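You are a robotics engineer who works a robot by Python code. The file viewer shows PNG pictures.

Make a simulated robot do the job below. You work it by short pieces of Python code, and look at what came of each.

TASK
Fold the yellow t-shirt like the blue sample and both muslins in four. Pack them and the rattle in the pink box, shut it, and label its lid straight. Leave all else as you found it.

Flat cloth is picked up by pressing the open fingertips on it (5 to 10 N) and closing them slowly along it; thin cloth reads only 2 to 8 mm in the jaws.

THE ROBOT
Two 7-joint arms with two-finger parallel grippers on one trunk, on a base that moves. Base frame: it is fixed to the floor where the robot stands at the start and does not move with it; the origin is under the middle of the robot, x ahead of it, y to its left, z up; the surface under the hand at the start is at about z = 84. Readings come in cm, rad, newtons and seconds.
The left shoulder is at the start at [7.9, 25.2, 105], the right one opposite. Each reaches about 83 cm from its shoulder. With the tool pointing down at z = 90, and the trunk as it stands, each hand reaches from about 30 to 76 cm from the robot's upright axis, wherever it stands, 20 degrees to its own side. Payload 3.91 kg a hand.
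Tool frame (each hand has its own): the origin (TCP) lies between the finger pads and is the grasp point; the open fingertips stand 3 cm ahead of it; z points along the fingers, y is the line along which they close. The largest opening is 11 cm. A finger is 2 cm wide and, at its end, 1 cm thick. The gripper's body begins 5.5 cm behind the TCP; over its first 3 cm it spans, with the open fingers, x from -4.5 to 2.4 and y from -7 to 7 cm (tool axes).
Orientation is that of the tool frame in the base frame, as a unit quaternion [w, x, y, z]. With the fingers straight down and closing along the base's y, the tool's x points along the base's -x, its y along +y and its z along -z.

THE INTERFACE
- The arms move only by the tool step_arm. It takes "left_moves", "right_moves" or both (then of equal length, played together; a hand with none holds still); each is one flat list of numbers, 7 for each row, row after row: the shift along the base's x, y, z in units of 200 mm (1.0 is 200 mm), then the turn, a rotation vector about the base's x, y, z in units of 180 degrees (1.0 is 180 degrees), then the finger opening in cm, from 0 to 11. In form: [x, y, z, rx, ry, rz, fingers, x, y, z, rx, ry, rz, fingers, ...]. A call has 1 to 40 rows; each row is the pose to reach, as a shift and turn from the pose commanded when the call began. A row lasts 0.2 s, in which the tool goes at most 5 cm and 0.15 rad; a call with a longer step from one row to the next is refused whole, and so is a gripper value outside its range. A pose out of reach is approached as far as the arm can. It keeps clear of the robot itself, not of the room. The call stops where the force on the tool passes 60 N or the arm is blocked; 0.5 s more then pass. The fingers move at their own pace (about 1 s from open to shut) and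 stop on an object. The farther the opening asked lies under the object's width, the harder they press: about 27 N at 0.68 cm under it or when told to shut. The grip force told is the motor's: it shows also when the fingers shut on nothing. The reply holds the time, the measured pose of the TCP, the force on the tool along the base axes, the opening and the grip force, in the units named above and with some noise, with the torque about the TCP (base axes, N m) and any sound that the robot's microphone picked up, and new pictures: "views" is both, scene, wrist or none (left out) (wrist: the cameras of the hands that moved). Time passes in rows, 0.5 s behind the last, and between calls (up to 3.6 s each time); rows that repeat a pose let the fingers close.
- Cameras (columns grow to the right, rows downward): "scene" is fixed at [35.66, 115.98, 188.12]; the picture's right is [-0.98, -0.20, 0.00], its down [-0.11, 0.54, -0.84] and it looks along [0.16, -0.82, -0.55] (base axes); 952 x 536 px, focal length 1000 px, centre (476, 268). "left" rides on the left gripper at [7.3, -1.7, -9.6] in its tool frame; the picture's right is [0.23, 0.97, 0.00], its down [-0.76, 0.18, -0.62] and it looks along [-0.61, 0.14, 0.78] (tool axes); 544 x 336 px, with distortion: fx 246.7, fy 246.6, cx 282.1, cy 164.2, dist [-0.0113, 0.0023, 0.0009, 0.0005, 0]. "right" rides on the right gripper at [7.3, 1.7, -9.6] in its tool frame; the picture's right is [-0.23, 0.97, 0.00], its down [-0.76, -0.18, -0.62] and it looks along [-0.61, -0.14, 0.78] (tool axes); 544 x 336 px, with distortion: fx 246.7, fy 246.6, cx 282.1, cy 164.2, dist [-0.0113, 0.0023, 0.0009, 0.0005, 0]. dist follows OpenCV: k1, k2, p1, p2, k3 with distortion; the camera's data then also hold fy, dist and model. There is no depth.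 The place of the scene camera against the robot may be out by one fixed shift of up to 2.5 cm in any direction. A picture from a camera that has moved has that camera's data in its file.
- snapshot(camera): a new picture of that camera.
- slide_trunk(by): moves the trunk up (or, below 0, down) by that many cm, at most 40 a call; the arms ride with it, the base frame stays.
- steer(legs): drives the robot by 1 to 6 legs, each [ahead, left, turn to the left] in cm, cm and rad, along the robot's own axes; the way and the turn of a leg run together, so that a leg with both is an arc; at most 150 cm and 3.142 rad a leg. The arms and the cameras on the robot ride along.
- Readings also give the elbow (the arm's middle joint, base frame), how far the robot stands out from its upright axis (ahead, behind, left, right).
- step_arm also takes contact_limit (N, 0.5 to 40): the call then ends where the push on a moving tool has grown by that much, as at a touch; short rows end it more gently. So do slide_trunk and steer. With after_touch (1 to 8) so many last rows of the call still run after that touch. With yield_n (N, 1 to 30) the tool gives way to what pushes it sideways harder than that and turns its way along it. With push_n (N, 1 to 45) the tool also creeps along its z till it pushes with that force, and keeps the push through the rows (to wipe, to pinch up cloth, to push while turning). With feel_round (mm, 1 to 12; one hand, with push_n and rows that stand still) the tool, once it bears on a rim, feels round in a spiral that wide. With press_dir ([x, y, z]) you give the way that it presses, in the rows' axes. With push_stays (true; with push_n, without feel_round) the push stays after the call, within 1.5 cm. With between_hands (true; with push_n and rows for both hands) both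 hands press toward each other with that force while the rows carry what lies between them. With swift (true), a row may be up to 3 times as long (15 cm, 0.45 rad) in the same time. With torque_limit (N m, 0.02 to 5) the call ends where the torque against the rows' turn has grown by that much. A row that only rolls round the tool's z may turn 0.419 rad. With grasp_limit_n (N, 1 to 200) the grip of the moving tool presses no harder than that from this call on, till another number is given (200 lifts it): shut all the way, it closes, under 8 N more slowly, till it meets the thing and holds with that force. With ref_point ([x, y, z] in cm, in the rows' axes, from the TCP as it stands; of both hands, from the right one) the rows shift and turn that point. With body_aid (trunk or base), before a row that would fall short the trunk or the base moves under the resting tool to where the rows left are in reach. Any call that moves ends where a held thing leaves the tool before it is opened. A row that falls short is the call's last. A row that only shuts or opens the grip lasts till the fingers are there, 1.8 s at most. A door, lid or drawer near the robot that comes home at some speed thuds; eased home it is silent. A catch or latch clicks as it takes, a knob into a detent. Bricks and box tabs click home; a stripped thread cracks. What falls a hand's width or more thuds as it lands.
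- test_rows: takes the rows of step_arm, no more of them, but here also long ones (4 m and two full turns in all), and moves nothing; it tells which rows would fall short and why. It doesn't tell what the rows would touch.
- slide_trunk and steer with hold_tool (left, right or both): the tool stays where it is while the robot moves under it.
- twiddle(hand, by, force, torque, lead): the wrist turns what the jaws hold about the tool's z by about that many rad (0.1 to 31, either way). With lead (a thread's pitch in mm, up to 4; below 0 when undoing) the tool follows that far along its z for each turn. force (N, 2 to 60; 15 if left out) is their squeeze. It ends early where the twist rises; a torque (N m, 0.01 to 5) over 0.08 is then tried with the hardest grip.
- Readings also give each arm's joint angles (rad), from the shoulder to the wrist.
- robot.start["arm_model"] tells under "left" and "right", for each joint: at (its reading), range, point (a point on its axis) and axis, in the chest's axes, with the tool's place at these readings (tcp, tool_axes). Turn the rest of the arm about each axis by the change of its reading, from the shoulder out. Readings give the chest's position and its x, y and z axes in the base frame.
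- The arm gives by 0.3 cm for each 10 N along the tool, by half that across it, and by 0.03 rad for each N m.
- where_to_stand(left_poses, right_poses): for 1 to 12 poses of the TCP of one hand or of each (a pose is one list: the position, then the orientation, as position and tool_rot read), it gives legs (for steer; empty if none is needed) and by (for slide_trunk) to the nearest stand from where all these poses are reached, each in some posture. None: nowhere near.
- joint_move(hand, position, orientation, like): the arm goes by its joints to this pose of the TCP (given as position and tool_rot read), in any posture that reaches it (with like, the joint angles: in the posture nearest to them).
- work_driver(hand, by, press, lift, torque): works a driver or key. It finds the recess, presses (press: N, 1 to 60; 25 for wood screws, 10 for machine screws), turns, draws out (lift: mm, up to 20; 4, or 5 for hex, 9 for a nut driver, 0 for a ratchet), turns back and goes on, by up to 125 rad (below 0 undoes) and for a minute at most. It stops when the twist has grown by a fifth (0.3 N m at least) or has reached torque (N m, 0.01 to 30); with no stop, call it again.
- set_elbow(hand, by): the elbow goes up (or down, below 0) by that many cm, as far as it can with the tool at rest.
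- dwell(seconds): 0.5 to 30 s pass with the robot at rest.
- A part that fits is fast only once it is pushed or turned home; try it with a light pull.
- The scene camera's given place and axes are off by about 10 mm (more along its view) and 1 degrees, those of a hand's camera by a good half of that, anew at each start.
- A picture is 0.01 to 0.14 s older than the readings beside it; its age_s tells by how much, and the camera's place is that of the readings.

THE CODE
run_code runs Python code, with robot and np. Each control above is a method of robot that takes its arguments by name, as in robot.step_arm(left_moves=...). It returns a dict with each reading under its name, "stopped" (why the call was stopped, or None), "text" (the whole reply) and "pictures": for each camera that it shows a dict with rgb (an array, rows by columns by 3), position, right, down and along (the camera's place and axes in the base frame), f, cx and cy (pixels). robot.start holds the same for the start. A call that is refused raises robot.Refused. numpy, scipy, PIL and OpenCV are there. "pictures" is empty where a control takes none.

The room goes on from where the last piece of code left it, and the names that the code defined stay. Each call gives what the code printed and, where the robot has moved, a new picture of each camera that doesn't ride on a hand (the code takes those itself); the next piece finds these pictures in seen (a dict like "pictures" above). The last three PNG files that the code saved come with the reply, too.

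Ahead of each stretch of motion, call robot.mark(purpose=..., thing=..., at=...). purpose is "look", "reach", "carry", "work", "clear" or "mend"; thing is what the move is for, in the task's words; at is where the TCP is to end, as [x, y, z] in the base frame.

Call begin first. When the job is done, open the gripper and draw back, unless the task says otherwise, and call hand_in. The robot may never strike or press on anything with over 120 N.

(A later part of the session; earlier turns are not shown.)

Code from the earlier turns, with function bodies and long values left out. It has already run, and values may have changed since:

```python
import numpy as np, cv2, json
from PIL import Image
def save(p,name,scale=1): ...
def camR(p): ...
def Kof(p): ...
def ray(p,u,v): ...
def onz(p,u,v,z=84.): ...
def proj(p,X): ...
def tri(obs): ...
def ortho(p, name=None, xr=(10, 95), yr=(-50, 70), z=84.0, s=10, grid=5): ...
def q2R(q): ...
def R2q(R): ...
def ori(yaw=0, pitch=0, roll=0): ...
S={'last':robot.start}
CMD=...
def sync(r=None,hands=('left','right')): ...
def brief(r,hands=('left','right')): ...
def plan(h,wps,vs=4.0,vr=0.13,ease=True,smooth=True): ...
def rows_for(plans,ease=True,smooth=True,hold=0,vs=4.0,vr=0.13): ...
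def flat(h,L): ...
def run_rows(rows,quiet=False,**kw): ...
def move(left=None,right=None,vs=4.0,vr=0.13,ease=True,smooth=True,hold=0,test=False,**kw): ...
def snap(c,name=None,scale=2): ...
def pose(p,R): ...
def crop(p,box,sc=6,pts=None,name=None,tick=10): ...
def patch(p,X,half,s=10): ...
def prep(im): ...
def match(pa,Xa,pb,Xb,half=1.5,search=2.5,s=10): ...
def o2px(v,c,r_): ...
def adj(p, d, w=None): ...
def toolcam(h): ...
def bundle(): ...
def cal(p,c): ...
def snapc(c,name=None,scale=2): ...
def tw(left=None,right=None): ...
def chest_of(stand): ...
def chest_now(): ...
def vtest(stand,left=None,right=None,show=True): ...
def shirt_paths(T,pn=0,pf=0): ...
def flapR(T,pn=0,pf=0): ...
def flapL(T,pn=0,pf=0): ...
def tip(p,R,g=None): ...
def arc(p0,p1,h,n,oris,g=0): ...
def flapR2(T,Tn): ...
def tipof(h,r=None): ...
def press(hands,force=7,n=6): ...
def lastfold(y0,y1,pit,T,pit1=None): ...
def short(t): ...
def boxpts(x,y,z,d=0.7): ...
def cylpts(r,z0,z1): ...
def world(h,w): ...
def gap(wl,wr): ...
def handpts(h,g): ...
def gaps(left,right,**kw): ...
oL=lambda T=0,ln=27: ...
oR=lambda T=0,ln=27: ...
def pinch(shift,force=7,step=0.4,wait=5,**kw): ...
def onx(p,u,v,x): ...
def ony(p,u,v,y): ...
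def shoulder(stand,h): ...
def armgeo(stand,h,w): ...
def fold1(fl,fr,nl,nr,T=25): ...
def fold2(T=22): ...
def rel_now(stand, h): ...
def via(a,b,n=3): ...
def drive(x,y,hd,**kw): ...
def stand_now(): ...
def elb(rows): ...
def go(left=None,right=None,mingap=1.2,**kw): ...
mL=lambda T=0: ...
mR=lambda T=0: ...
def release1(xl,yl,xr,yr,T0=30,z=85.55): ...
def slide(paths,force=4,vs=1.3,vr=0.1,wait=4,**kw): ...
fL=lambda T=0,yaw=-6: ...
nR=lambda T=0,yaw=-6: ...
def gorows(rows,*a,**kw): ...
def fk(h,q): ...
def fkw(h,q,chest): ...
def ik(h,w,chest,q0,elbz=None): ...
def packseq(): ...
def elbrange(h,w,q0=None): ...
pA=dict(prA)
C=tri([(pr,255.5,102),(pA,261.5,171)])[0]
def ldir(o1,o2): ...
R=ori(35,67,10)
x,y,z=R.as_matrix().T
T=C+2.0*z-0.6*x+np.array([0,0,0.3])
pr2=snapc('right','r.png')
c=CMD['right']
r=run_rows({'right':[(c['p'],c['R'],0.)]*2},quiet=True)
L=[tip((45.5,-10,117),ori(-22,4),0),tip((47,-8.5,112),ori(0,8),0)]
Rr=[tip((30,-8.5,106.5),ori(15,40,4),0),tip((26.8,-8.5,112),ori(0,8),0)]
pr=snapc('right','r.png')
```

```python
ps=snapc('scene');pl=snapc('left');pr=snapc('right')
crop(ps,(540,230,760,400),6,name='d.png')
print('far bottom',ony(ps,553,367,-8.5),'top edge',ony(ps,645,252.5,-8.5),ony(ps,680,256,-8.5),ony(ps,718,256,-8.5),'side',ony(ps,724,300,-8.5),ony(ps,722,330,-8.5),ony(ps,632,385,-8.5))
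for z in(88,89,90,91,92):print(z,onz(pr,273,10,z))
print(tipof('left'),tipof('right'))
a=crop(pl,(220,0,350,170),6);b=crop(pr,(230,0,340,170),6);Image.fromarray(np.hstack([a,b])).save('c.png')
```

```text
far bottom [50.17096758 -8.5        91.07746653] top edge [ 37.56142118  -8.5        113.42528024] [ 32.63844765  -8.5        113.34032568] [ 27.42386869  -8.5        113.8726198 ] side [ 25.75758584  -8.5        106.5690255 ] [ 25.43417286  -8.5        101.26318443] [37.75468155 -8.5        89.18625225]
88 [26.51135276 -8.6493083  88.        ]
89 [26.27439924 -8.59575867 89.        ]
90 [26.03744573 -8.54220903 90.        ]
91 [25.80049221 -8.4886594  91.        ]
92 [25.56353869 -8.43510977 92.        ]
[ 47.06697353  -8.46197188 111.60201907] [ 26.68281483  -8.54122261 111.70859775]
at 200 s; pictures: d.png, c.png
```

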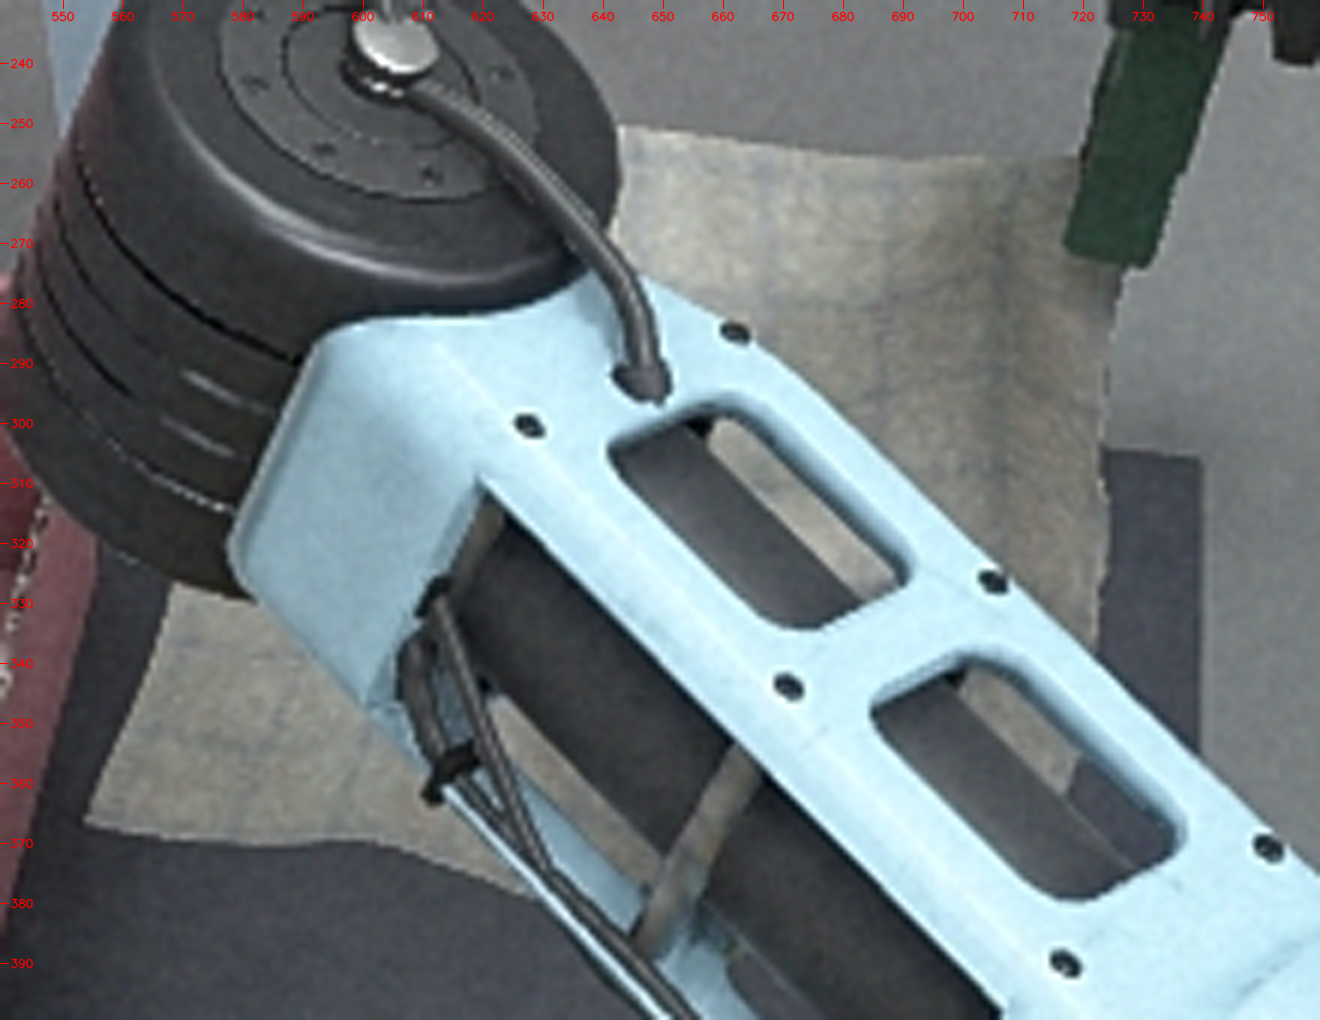

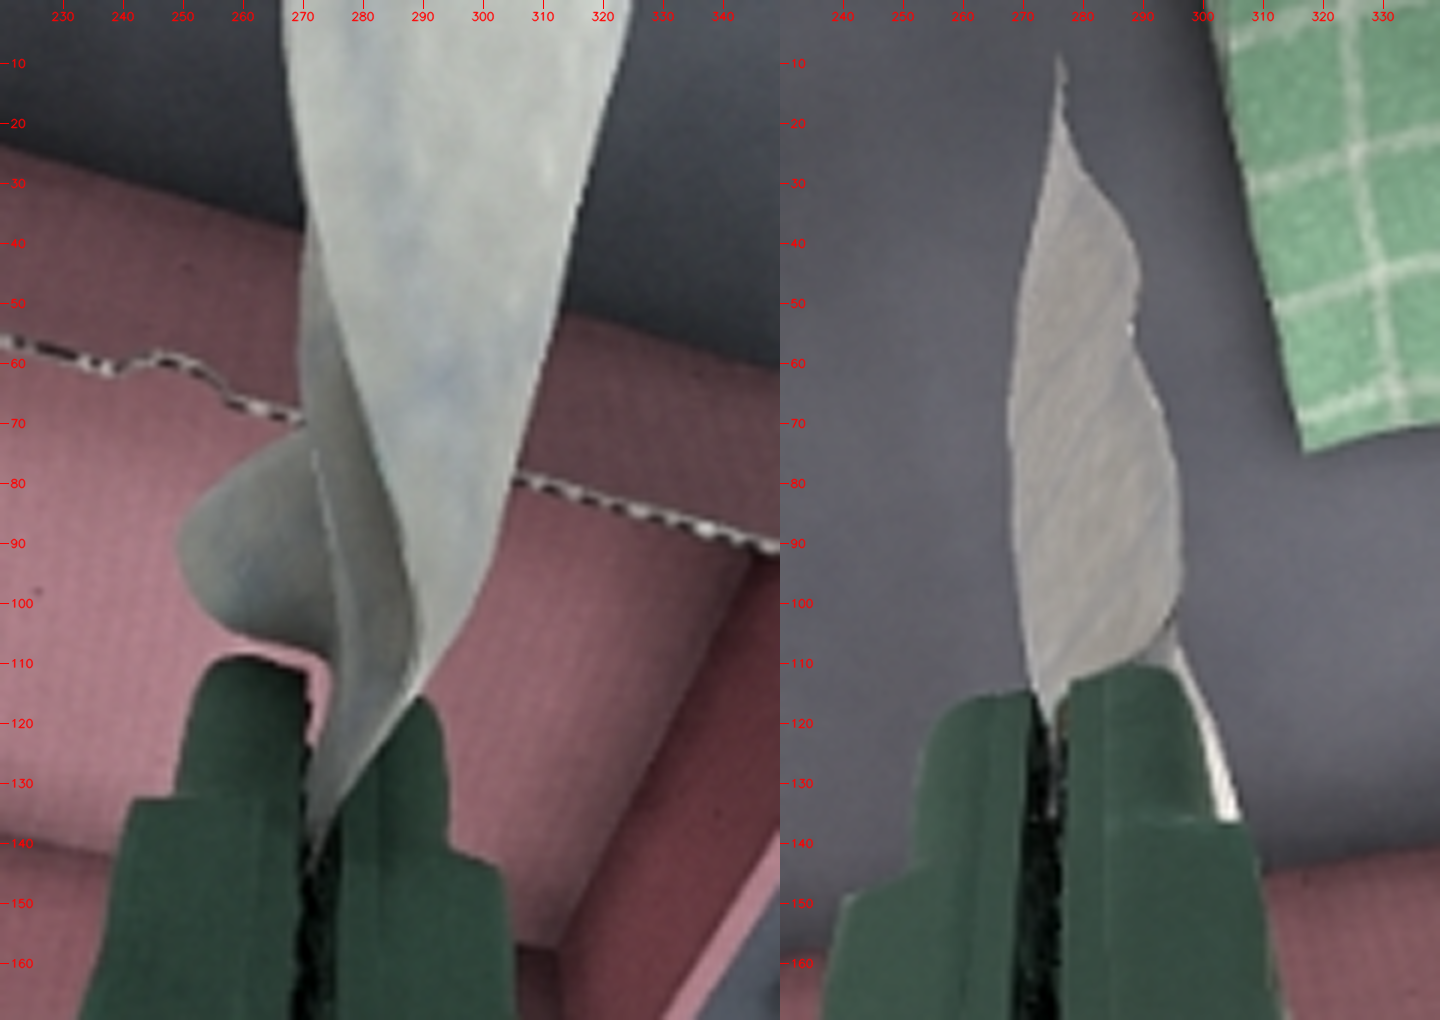

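```python
for z in(113.3,114.5,115.5):
    print(z,[np.round(onz(pl,u,v,z)[:2],1).tolist() for u,v in[(272,143),(288,116),(299,98),(310,60),(324,0)]])
for y in(-8.5,-7,-6,-5):print(y,np.round(ony(ps,643,250.5,y),1),np.round(ony(ps,680,255.5,y),1))
print([np.round(onz(pr,u,v,114),1) for u,v in[(305,136),(296,108)]])
print(np.round(proj(pr,[[37,-6.5,114.5],[32,-7,114],[40,-6.5,114.5]])))
```

```text
113.3 [[46.9, -8.4], [45.0, -8.0], [43.9, -7.7], [42.0, -7.8], [39.9, -8.0]]
114.5 [[45.9, -8.5], [44.1, -8.1], [43.1, -7.9], [41.5, -8.0], [39.7, -8.2]]
115.5 [[45.0, -8.6], [43.4, -8.3], [42.6, -8.1], [41.1, -8.2], [39.5, -8.3]]
-8.5 [ 37.9  -8.5 113.7] [ 32.6  -8.5 113.4]
-7 [ 37.9  -7.  114.6] [ 32.7  -7.  114.3]
-6 [ 37.9  -6.  115.2] [ 32.7  -6.  114.9]
-5 [ 37.8  -5.  115.8] [ 32.8  -5.  115.5]
[array([ 25.6,  -7.1, 114. ]), array([ 24. ,  -7.2, 114. ])]
[[336. 252.]
 [322. 212.]
 [338. 267.]]
at 200 s; pictures: none, as the robot has not moved
```

```python
Z0=84.25+0.3
prof=[(-8.2,23.6,0),(-9.8,21.4,0),(-12.4,19,-3),(-15.2,16,-6),(-17.4,13,-9),(-18.2,10.5,-13),(-17.2,8.2,-19),(-15.2,6,-26),(-13.2,4.2,-32)]
xl,xr_=46.4,25.8
L=[tip((xl,y,Z0+h),ori(0,8,T),0) for y,h,T in prof]
Rr=[tip((xr_,y,Z0+h),ori(0,8,T),0) for y,h,T in prof]
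robot.mark(purpose='work',thing='grey muslin',at=[float(v) for v in L[-1][0]])
go(left=L,right=Rr,vs=1.8,vr=0.1,quiet=True);brief(S['last'])
ps=snapc('scene','s.png'); pl=snapc('left','l.png'); pr=snapc('right','r.png')
```

```text
18 rows, gap 5.6, elbow bound -31.7, every row is in reach
t 204.1 stopped: None
  left p [45.96, -11.56, 90.92] z [ 0.14 -0.52 -0.84] y [-0.    0.85 -0.53] F [-0.2, -0.4, -0.1] w 0.17 gf 26.7 elb [48.5, 27.69, 114.9]
  right p [25.3, -11.66, 90.92] z [ 0.14 -0.52 -0.84] y [ 0.    0.85 -0.53] F [-0.3, 0.2, 0.0] w 0.17 gf 27.1 elb [11.0, -23.49, 125.51]
  > left joints allow a turn about the tool's z of: [2.094, -4.887]
  > right joints allow a turn about the tool's z of: [5.236, -1.222]
at 204 s; pictures: scene, s.png, l.png, r.png
```

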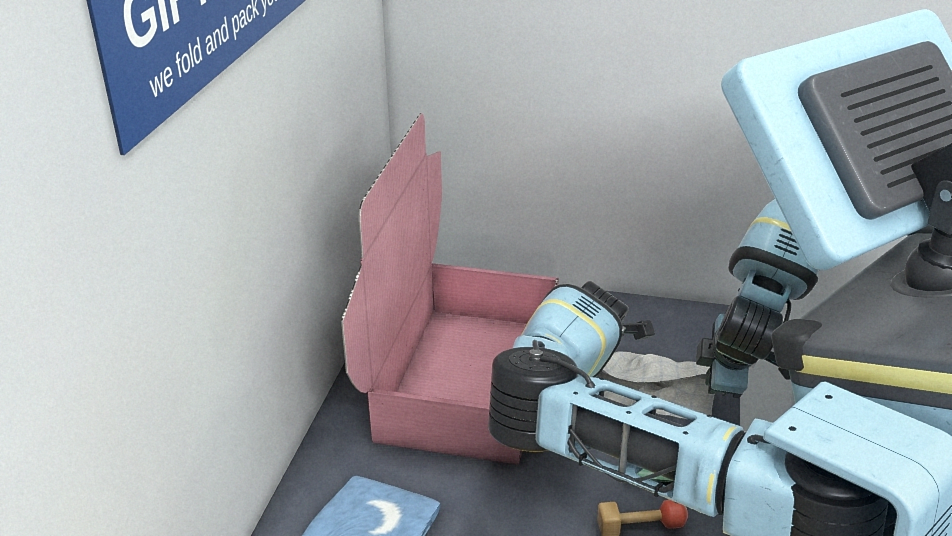

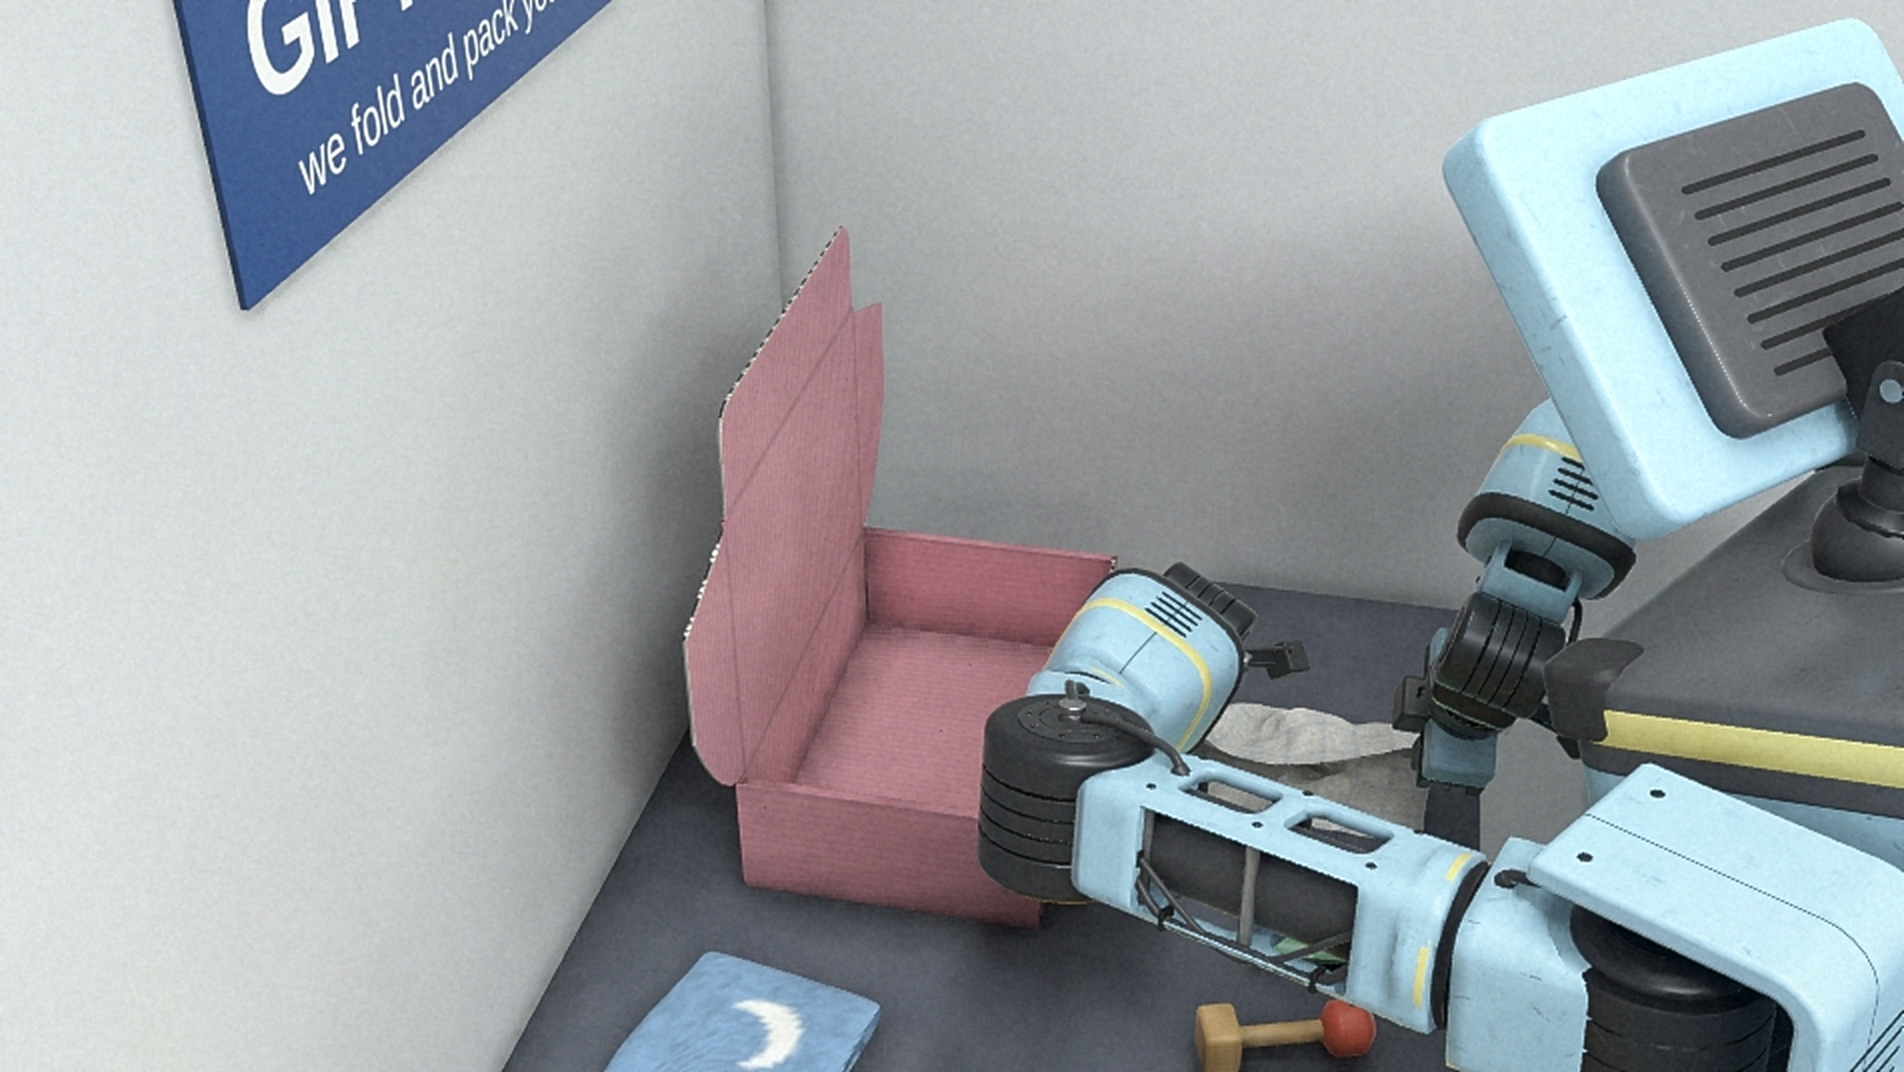

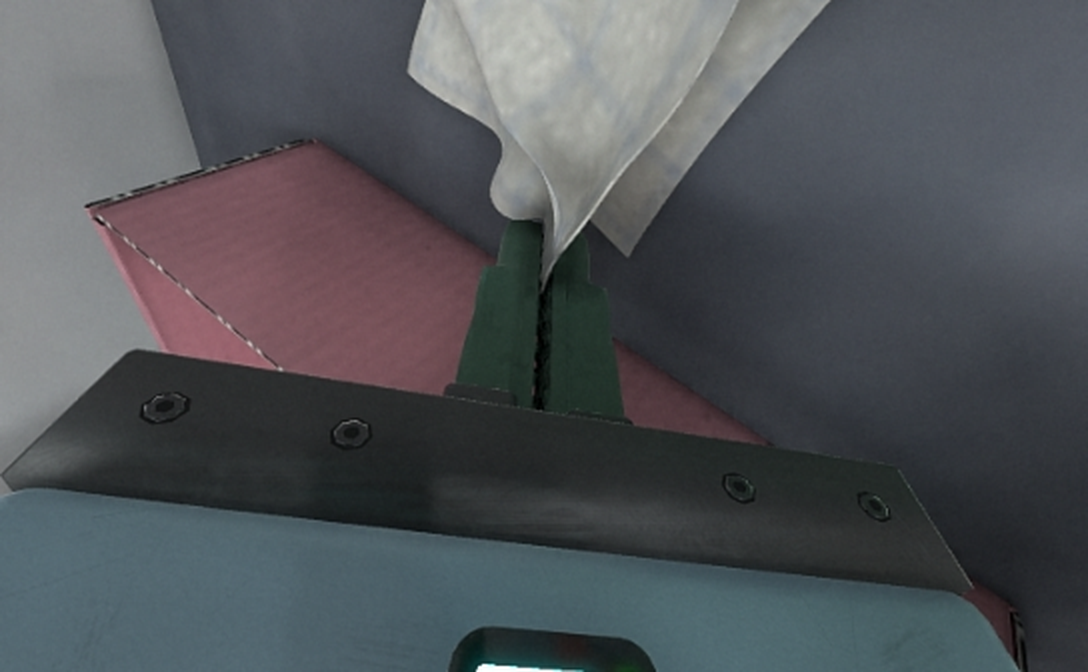

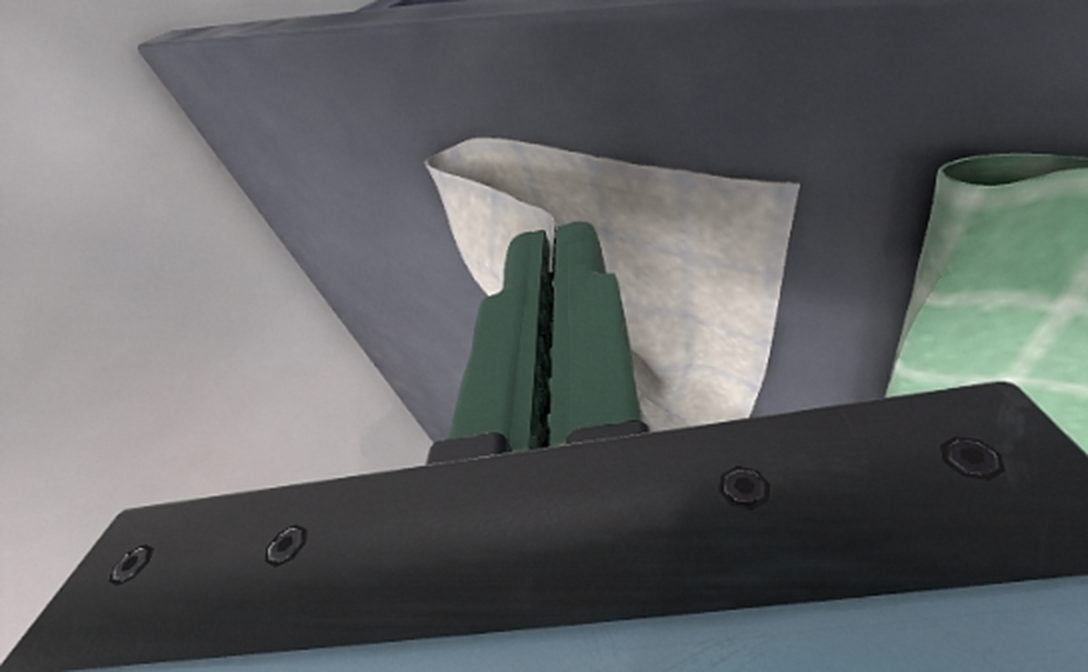

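```python
print('far corner',onz(pl,314.5,128,84.35),'edge',onz(pl,414,0,84.35),onz(pl,296,111,84.35),'fold',onz(pl,204,36,85))
print('near corner',onz(pr,399.5,92,84.35),'edge',onz(pr,376,208,84.35),'side',onz(pr,300,78,84.35),onz(pr,240,69,84.35),'fold',onz(pr,213,81,85.2))
print(tipof('left'),tipof('right'))
for z in(89,90,91): print(z,[np.round(onz(pl,u,v,z)[:2],1).tolist() for u,v in[(272,143),(300,100),(335,58),(368,0)]])
for z in(88.5,89,90):print(z,np.round(onz(ps,607,373,z),1),np.round(onz(ps,650,381.5,z),1),np.round(onz(ps,680,378,z),1),np.round(onz(ps,705,375,z),1))
crop(pl,(190,0,420,170),6,name='c.png');
```

```text
far corner [ 47.8244572  -11.70775612  84.35      ] edge [38.84193567 -9.77659223 84.35      ] [ 47.37217152 -13.51054985  84.35      ] fold [ 45.34778026 -22.15182728  85.        ]
near corner [25.3171559  -7.87974625 84.35      ] edge [36.9471806  -8.63510213 84.35      ] side [ 24.88720123 -13.80856667  84.35      ] [ 24.47588118 -18.65647458  84.35      ] fold [ 25.09365424 -21.0282042   85.2       ]
[ 46.38017351 -13.12864499  88.39753947] [ 25.71528857 -13.23003512  88.39759537]
89 [[47.0, -12.5], [43.5, -11.7], [41.0, -10.9], [38.8, -10.6]]
90 [[46.0, -12.1], [42.9, -11.4], [40.6, -10.6], [38.7, -10.3]]
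91 [[45.0, -11.6], [42.3, -11.0], [40.3, -10.3], [38.5, -10.1]]
88.5 [ 41.9 -11.7  88.5] [ 35.  -10.7  88.5] [ 30.4 -12.4  88.5] [ 26.5 -13.8  88.5]
89 [ 41.8 -11.1  89. ] [ 35.  -10.1  89. ] [ 30.4 -11.8  89. ] [ 26.6 -13.2  89. ]
90 [41.8 -9.8 90. ] [35.1 -8.8 90. ] [ 30.5 -10.5  90. ] [ 26.7 -11.9  90. ]
at 204 s; pictures: c.png
```

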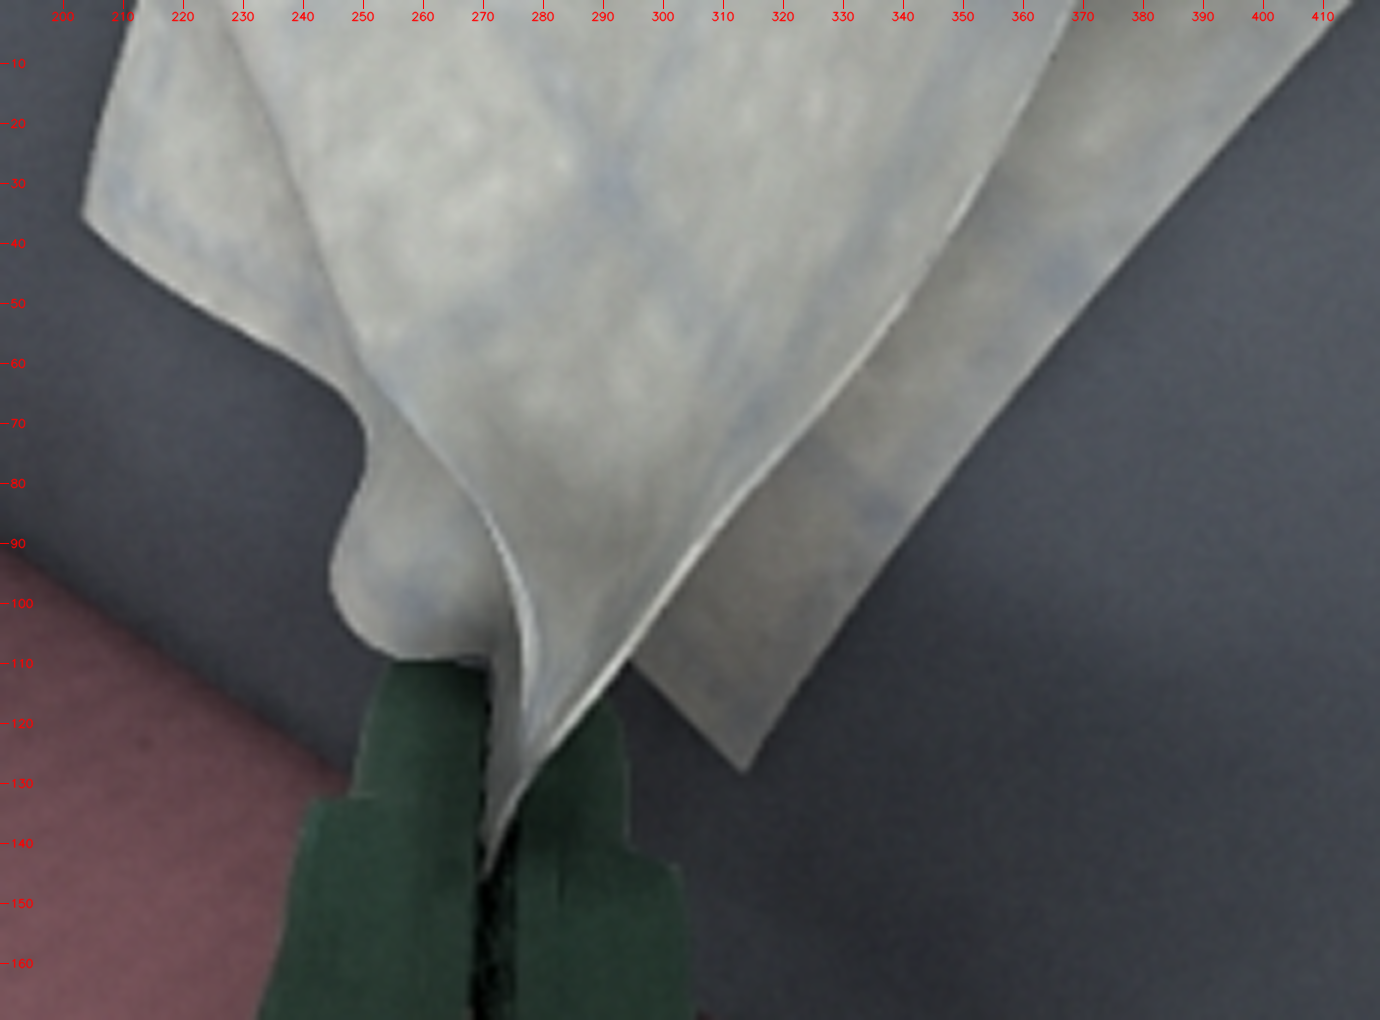

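```python
Rl=ori(-8,8,-40);zz=Rl.apply([0,0,1])
tl=np.array([46.7,-12.8,Z0+1.8]);tr=np.array([25.6,-9.8,Z0+1.8])
robot.mark(purpose='work',thing='grey muslin',at=[float(v) for v in tl-3*zz])
go(left=[tip(tl,Rl,0)],right=[tip(tr,Rl,0)],vs=1.3,quiet=True)
robot.mark(purpose='clear',thing='grey muslin',at=[45,-8,97])
rows={}
for h,t in(('left',tl),('right',tr)):
    rows[h]=[tip(t,Rl,1.4)]*2+[tip(t-zz*d+np.array([0,0,u]),Rl,g) for d,u,g in[(0.6,0,1.8),(1.6,0.1,2.2),(3,0.3,2.6),(4.8,0.9,3),(6.5,2.0,3.4),(7.5,3.5,3.8)]]
gorows(rows,quiet=True);brief(S['last'])
ps=snapc('scene','s.png'); pl=snapc('left','l.png'); pr=snapc('right','r.png')
```

```text
5 rows, gap 6.0, elbow bound -27.0, every row is in reach
8 rows, gap 6.6, elbow bound -22.8, every row is in reach
t 207.9 stopped: None
  left p [46.12, -5.84, 97.47] z [ 0.05 -0.65 -0.76] y [ 0.1   0.76 -0.64] F [0.2, -0.5, -0.5] w 3.77 gf 0.2 elb [51.42, 36.1, 117.81]
  right p [24.97, -3.02, 97.5] z [ 0.05 -0.64 -0.76] y [ 0.1   0.76 -0.64] F [-0.1, 0.0, -0.3] w 3.8 gf 0.0 elb [16.5, -16.52, 127.29]
  > left joints allow a turn about the tool's z of: [2.793, -5.236]
  > right joints allow a turn about the tool's z of: [4.538, -1.396]
at 208 s; pictures: scene, s.png, l.png, r.png
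```

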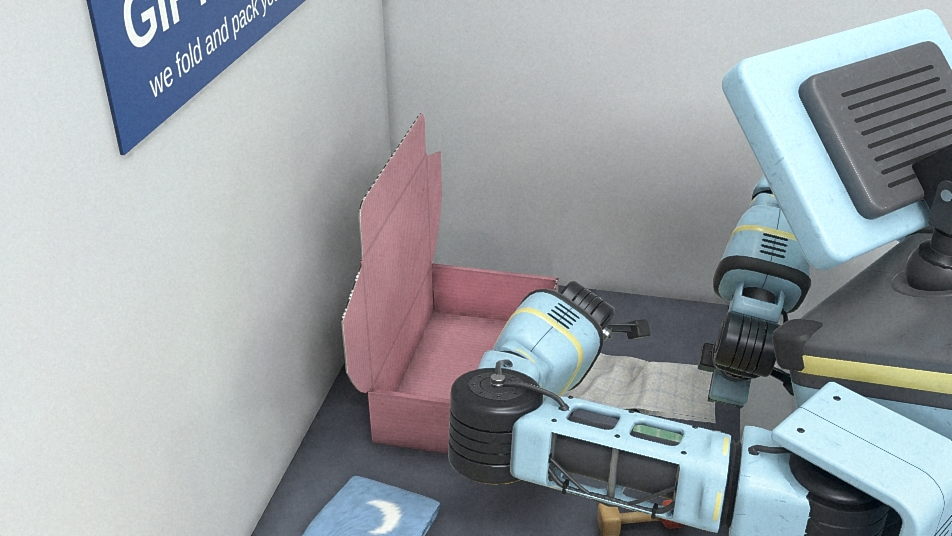

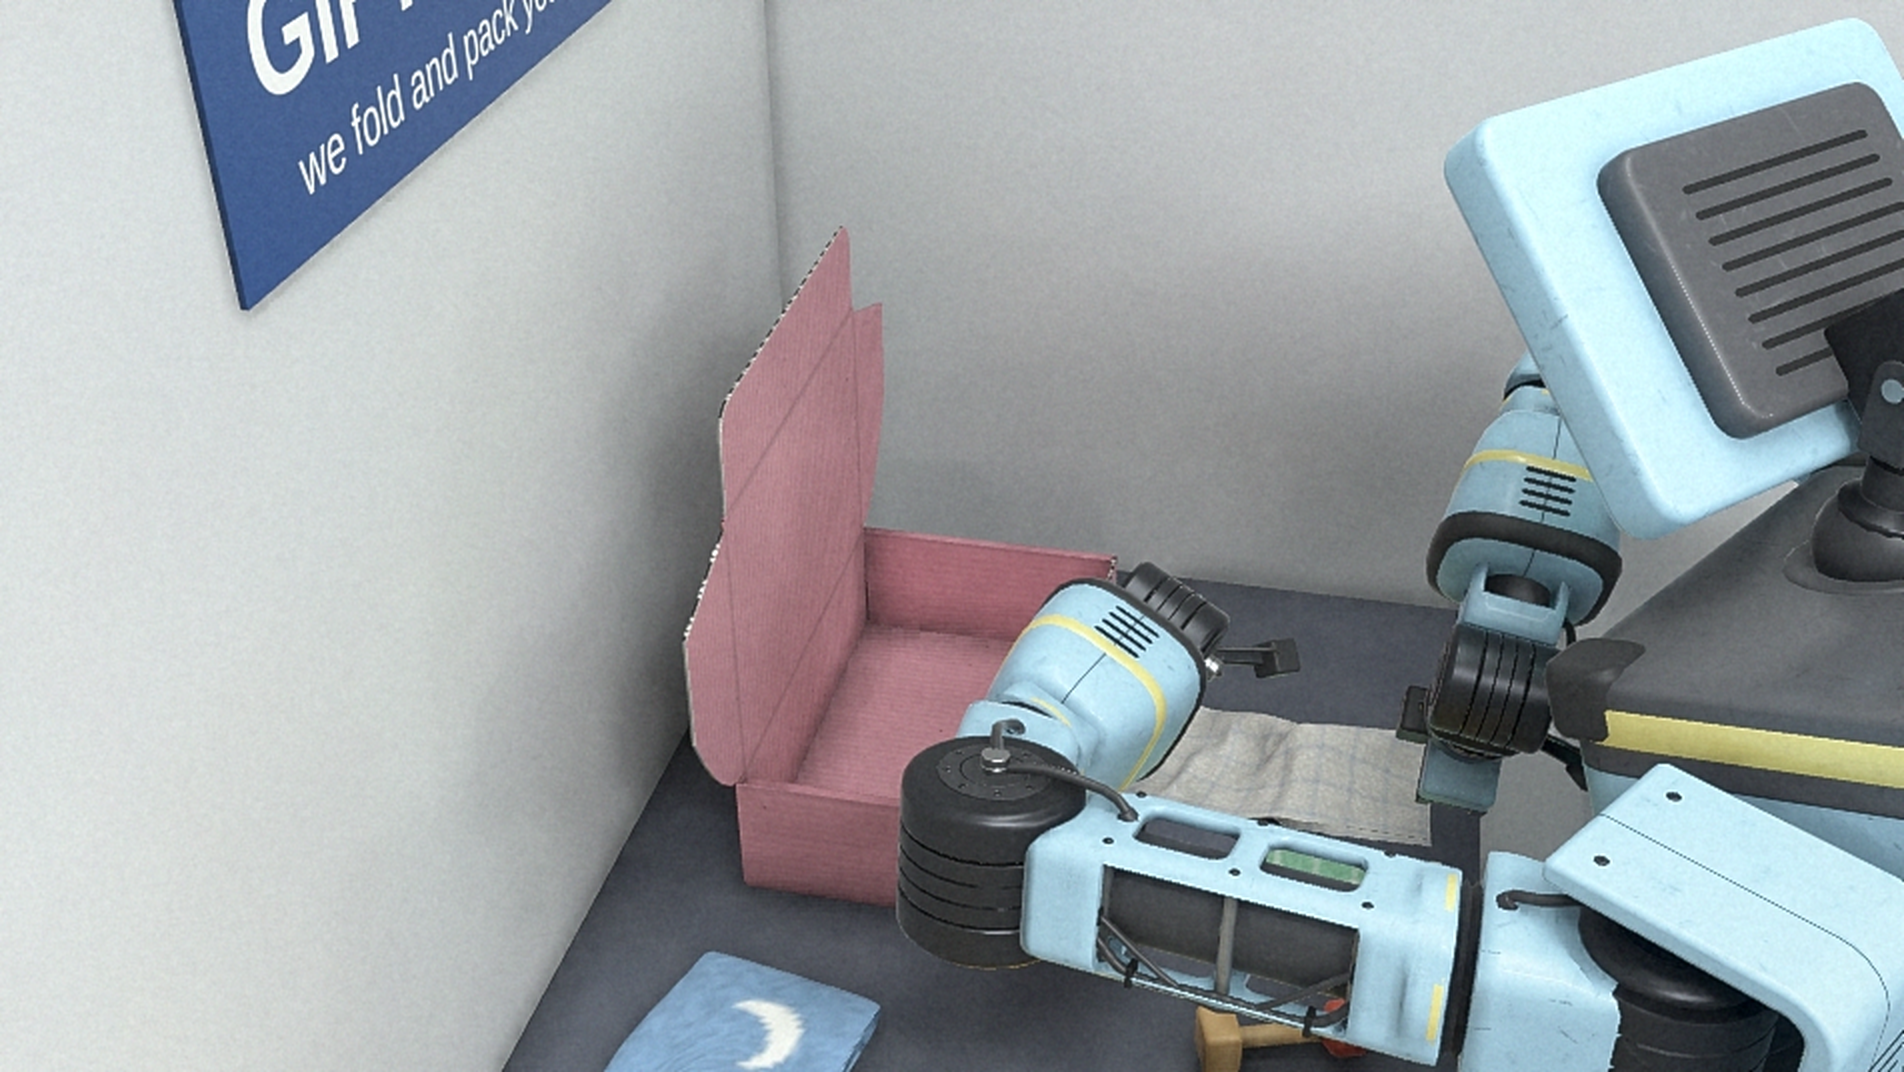

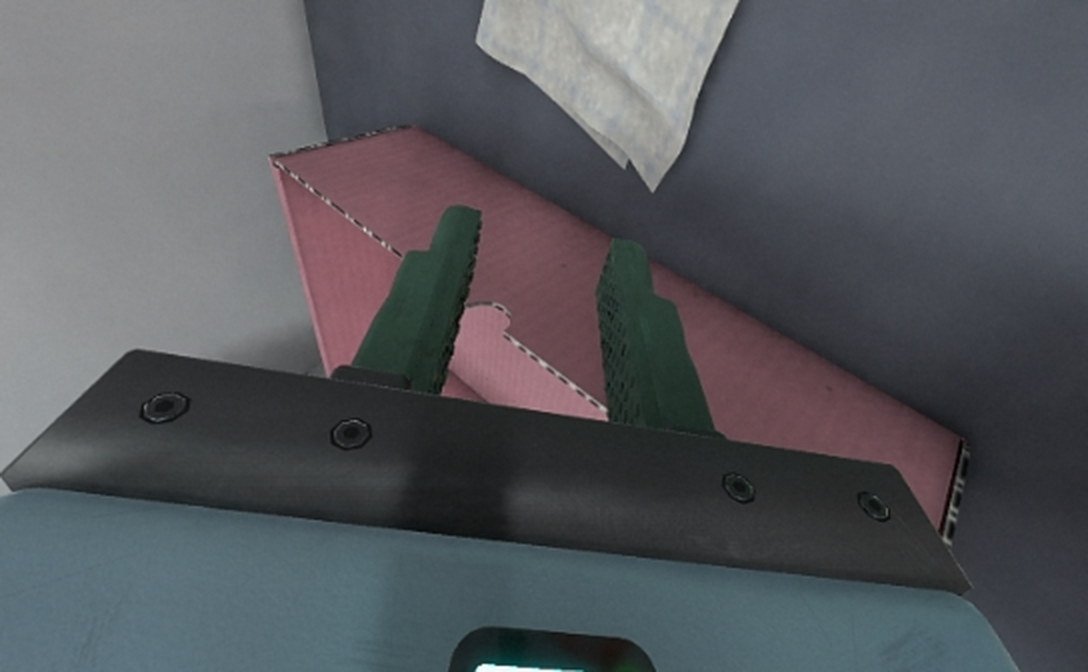

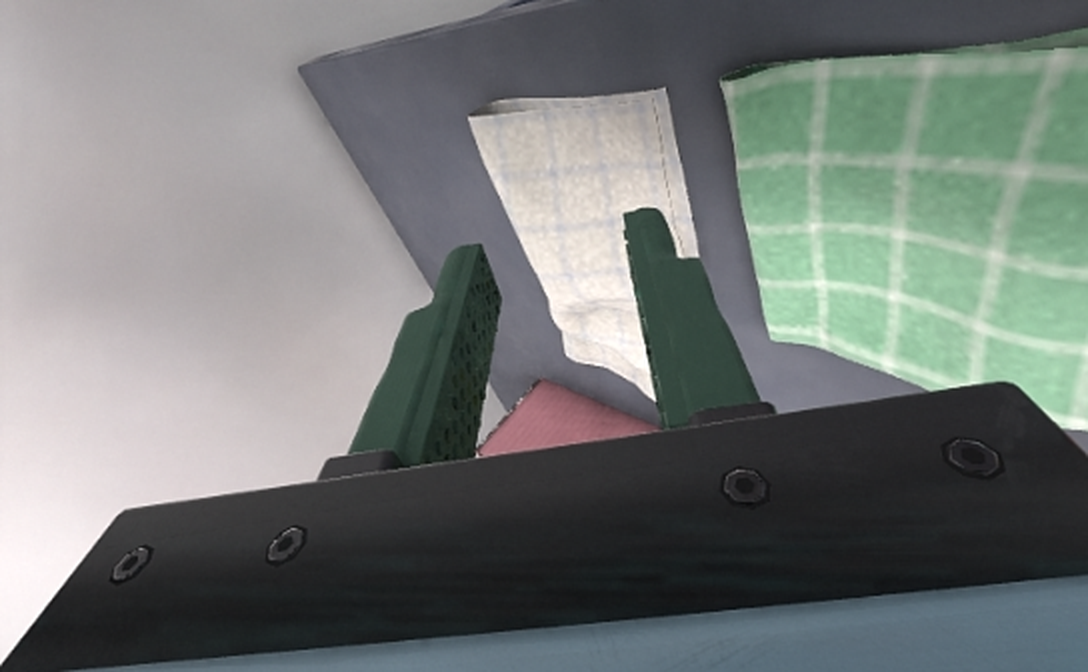

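```python
ims=[ortho(p,None,(20,55),(-28,0),84.6,20,2.5) for p in(ps,pl,pr)]
Image.fromarray(np.hstack(ims)).save('c.png')
print(onz(pr,333,44,84.4),onz(pr,234.5,58,85),onz(pl,327,96,84.5),onz(pl,313,84,84.4),onz(pl,238,21,85))
```

```text
[24.85423262 -7.77554469 84.4       ] [ 25.05092683 -20.72887865  85.        ] [ 48.4616041  -10.03610084  84.5       ] [ 48.00459298 -11.90492125  84.4       ] [ 44.83887344 -22.24182096  85.        ]
at 208 s; pictures: c.png
```

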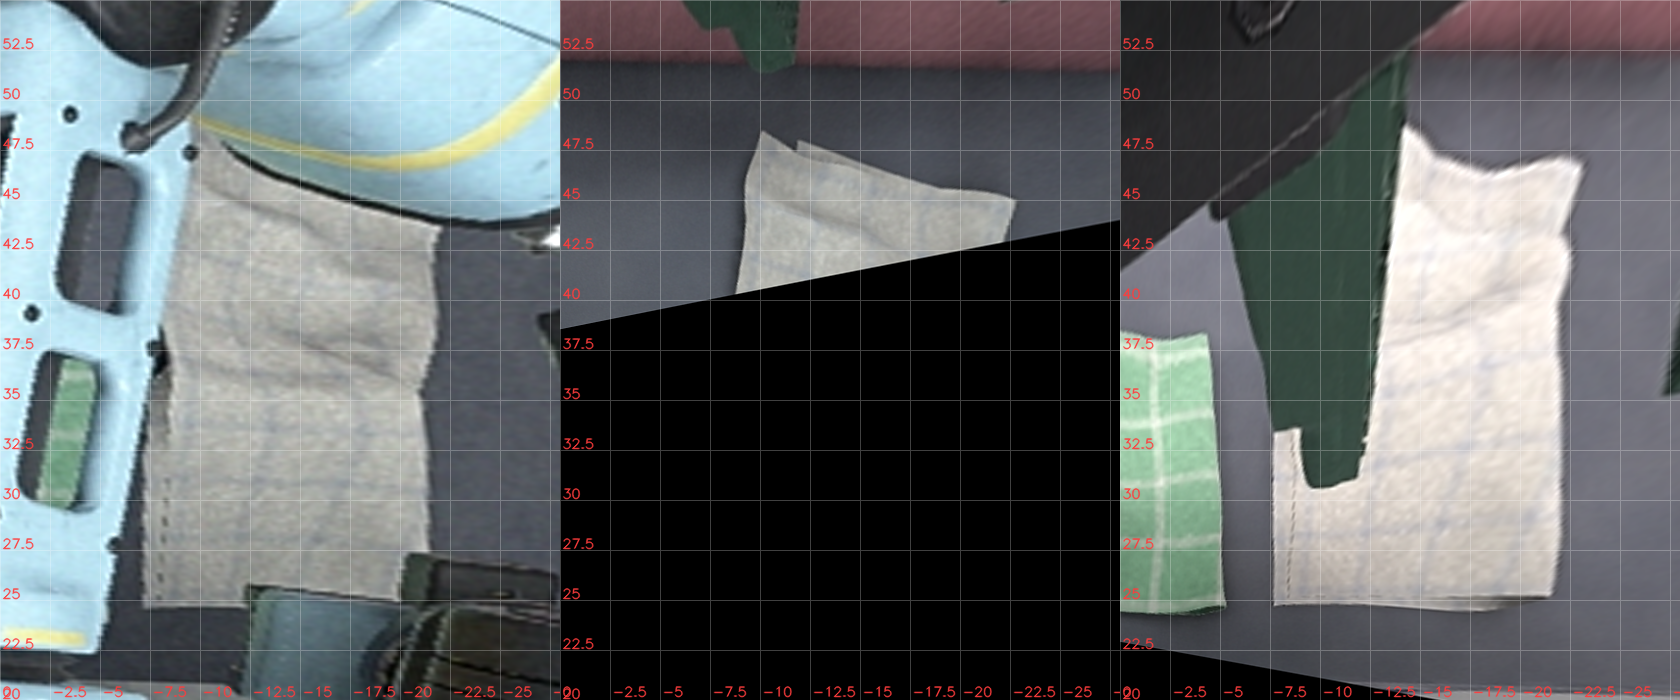

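```python
YL,YR=-95,-272
gL=lambda T:ori(YL,10,T)   # T>0: fingers toward +x
gR=lambda T:ori(YR,10,-T)
print(gL(35).apply([0,0,1]),gR(35).apply([0,0,1]))
pL=np.array([37.2,-10.9,84.3]);pR=np.array([36.9,-19.6,84.3])
st=stand_now()
for T,dx,h in[(0,0,0),(0,0,12),(35,-10.9,1.5)]:
    a=tip(pL+[dx,0,h],gL(T),4.4);b=tip(pR+[dx,0,h],gR(T),4.4)
    print(T,gap(a,b),armgeo(st,'left',a),armgeo(st,'right',b),elbrange('left',a),elbrange('right',b,np.array(S['last']['right_joint angles'])*[1,1,1,1,1,1,0]+[0,0,0,0,0,0,2.]))
print(S['last']['right_joint angles'],S['last']['left_joint angles'])
L=[tip((44,-4,98),ori(-25,8,-30),4.4),tip((41,-3,98),ori(-50,10,-18),4.4),tip((39,-4,97),ori(-70,10,-8),4.4),tip((38,-7,94),ori(-85,10,-2),4.4),tip(pL+[0,0,5],gL(0),4.4)]
Rr=[tip((27,-12,99),ori(-45,4,-22),4.4),tip((30,-21,100),ori(-105,0,-5),4.4),tip((33,-24,99),ori(-170,0,0),4.4),tip((35.5,-22.5,95),ori(-230,5,0),4.4),tip(pR+[0,0,5],gR(0),4.4)]
go(left=L,right=Rr,dry=True,vr=0.145)
```

```text
[ 0.54757861 -0.22221841 -0.80670728] [ 0.57057866  0.15382898 -0.80670728]
0 3.0180604785348497 (np.float64(53.87680475990109), np.float64(8.707768174655302)) (np.float64(54.36643392074422), np.float64(-27.368337371341777)) (array([ 39.9,  17.3, 124.8]), np.float64(0.09), array([ 2.22, -0.18, -2.39,  1.32, -1.  ,  0.68, -3.  ])) (array([ 12.6, -22.1, 125.1]), np.float64(0.04), array([ 2.23,  0.22, -2.57,  1.29, -0.65,  0.84,  1.49]))
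0 3.0180604785348497 (np.float64(52.42167673680137), np.float64(9.300779299381055)) (np.float64(52.924769607621805), np.float64(-28.269453073890755)) (array([ 40.9,  20.8, 130.9]), np.float64(0.05), array([ 2.39, -0.06, -2.19,  1.4 , -0.98,  0.91, -3.  ])) (array([  9.9, -21. , 133. ]), np.float64(0.02), array([ 2.49,  0.24, -2.57,  1.38, -0.54,  1.  ,  1.48]))
35 3.345263730984889 (np.float64(50.33096680863482), np.float64(10.235640739738933)) (np.float64(36.719322921755044), np.float64(-32.65005516464673)) (array([ 33.8,  12.5, 118.9]), np.float64(0.12), array([ 2.02, -0.4 , -2.08,  1.52, -2.01,  1.42, -2.17])) (array([ -8. , -31.8, 124. ]), np.float64(0.03), array([ 2.32,  0.91, -2.57,  2.1 , -2.29,  0.29,  2.56]))
[2.258, 0.042, -2.019, 2.135, -1.684, 1.73, -1.628] [1.948, 0.52, -1.765, 1.78, -1.988, 0.747, -1.154]
34 rows, gap 2.6, elbow bound -30.2, right: row 24, 25, 26, 27, 28, 29, 30, 31, 32, 33, 34 (row 24: joint 3, 7 at its end; short by 0.3 cm and 2.147 rad; another posture of the arm reaches the last pose; with body_aid the robot looks for a place from which the rows are in reach)
NOT MOVED
at 208 s; pictures: scene
```

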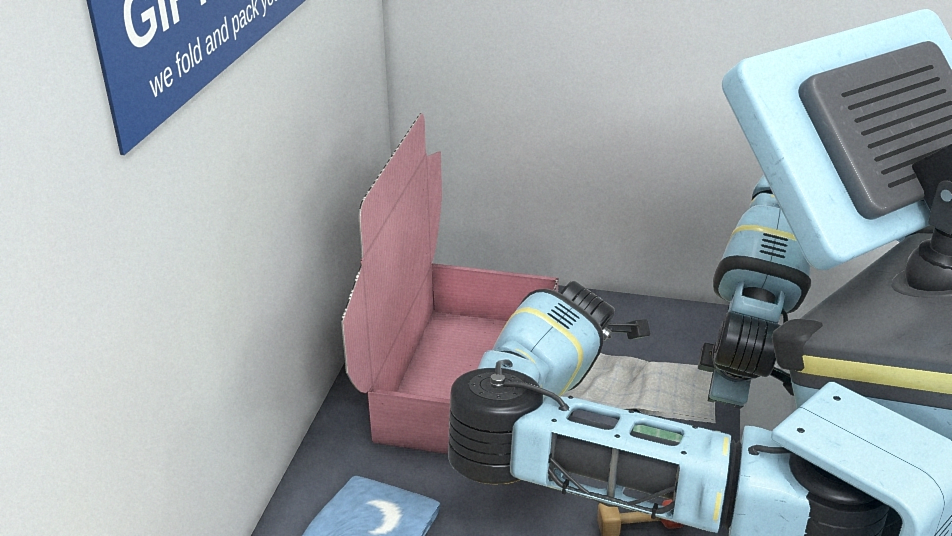

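```python
def flat(h,L):
    c=CMD[h];o=[];prev=np.zeros(3)
    for p,R,g in L:
        v=(R*c['R'].inv()).as_rotvec();a=np.linalg.norm(v)
        if a>1e-6:
            v2=v*(a-2*np.pi)/a
            if np.linalg.norm(v2-prev)<np.linalg.norm(v-prev) and np.linalg.norm(v2-prev)<1.0: v=v2
        prev=v
        o+=list((p-c['p'])/20.)+list(v/np.pi)+[float(np.clip(g,0,11))]
    return [float(x) for x in o]
go(left=L,right=Rr,dry=True,vr=0.145)
lay=[(1.7,10.8,0),(4,9.6,6),(6.4,7.8,13),(8.3,5.6,20),(9.8,3.4,28),(10.9,1.5,35)]
L2=L+[tip(pL,gL(0),4.4),tip(pL+[0,0,12],gL(0),0)]+[tip(pL+[-o,0,h],gL(T),0) for o,h,T in lay]
R2=Rr+[tip(pR,gR(0),4.4),tip(pR+[0,0,12],gR(0),0)]+[tip(pR+[-o,0,h],gR(T),0) for o,h,T in lay]
go(left=L2,right=R2,dry=True,vr=0.145)
```

```text
34 rows, gap 2.6, elbow bound -30.2, every row is in reach
NOT MOVED
50 rows, gap 2.8, elbow bound -32.7, every row is in reach
NOT MOVED
at 208 s; pictures: scene
```

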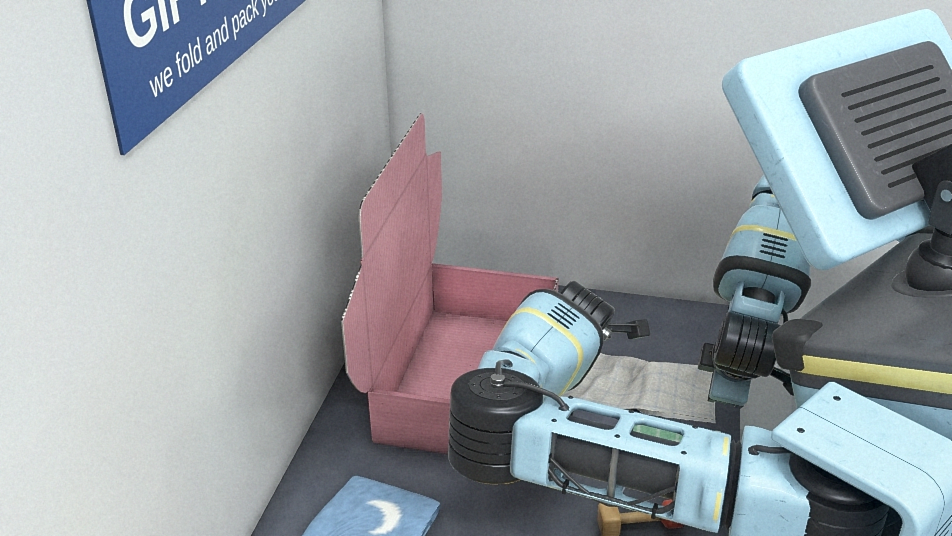

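```python
robot.mark(purpose='reach',thing='grey muslin',at=[37,-10.5,87.3])
go(left=L,right=Rr,vr=0.145,quiet=True);brief(S['last'])
ps=snapc('scene','s.png'); pl=snapc('left'); pr=snapc('right')
Image.fromarray(np.hstack([pl['rgb'],pr['rgb']])).resize((1904,588)).save('l.png')
ims=[ortho(p,None,(20,55),(-28,0),84.6,20,2.5) for p in(ps,pl,pr)]
Image.fromarray(np.hstack(ims)).save('c.png');print(tipof('left'),tipof('right'))
```

```text
34 rows, gap 2.6, elbow bound -30.2, every row is in reach
t 215.0 stopped: None
  left p [37.22, -10.38, 91.86] z [-0.02 -0.18 -0.98] y [ 1.   -0.08 -0.01] F [-0.1, -0.1, 0.1] w 4.38 gf 0.0 elb [45.01, 21.81, 118.6]
  right p [36.74, -20.22, 91.94] z [ 0.01  0.17 -0.99] y [-1.    0.04  0.  ] F [-0.4, -0.2, -0.1] w 4.4 gf 0.1 elb [8.2, -26.3, 122.28]
  > left joints allow a turn about the tool's z of: [0.0, -5.934]
  > right joints allow a turn about the tool's z of: [1.396, -4.712]
[ 37.15985099 -10.90633833  88.90714544] [ 36.75832777 -19.70469937  88.98464395]
at 215 s; pictures: scene, s.png, l.png, c.png
```

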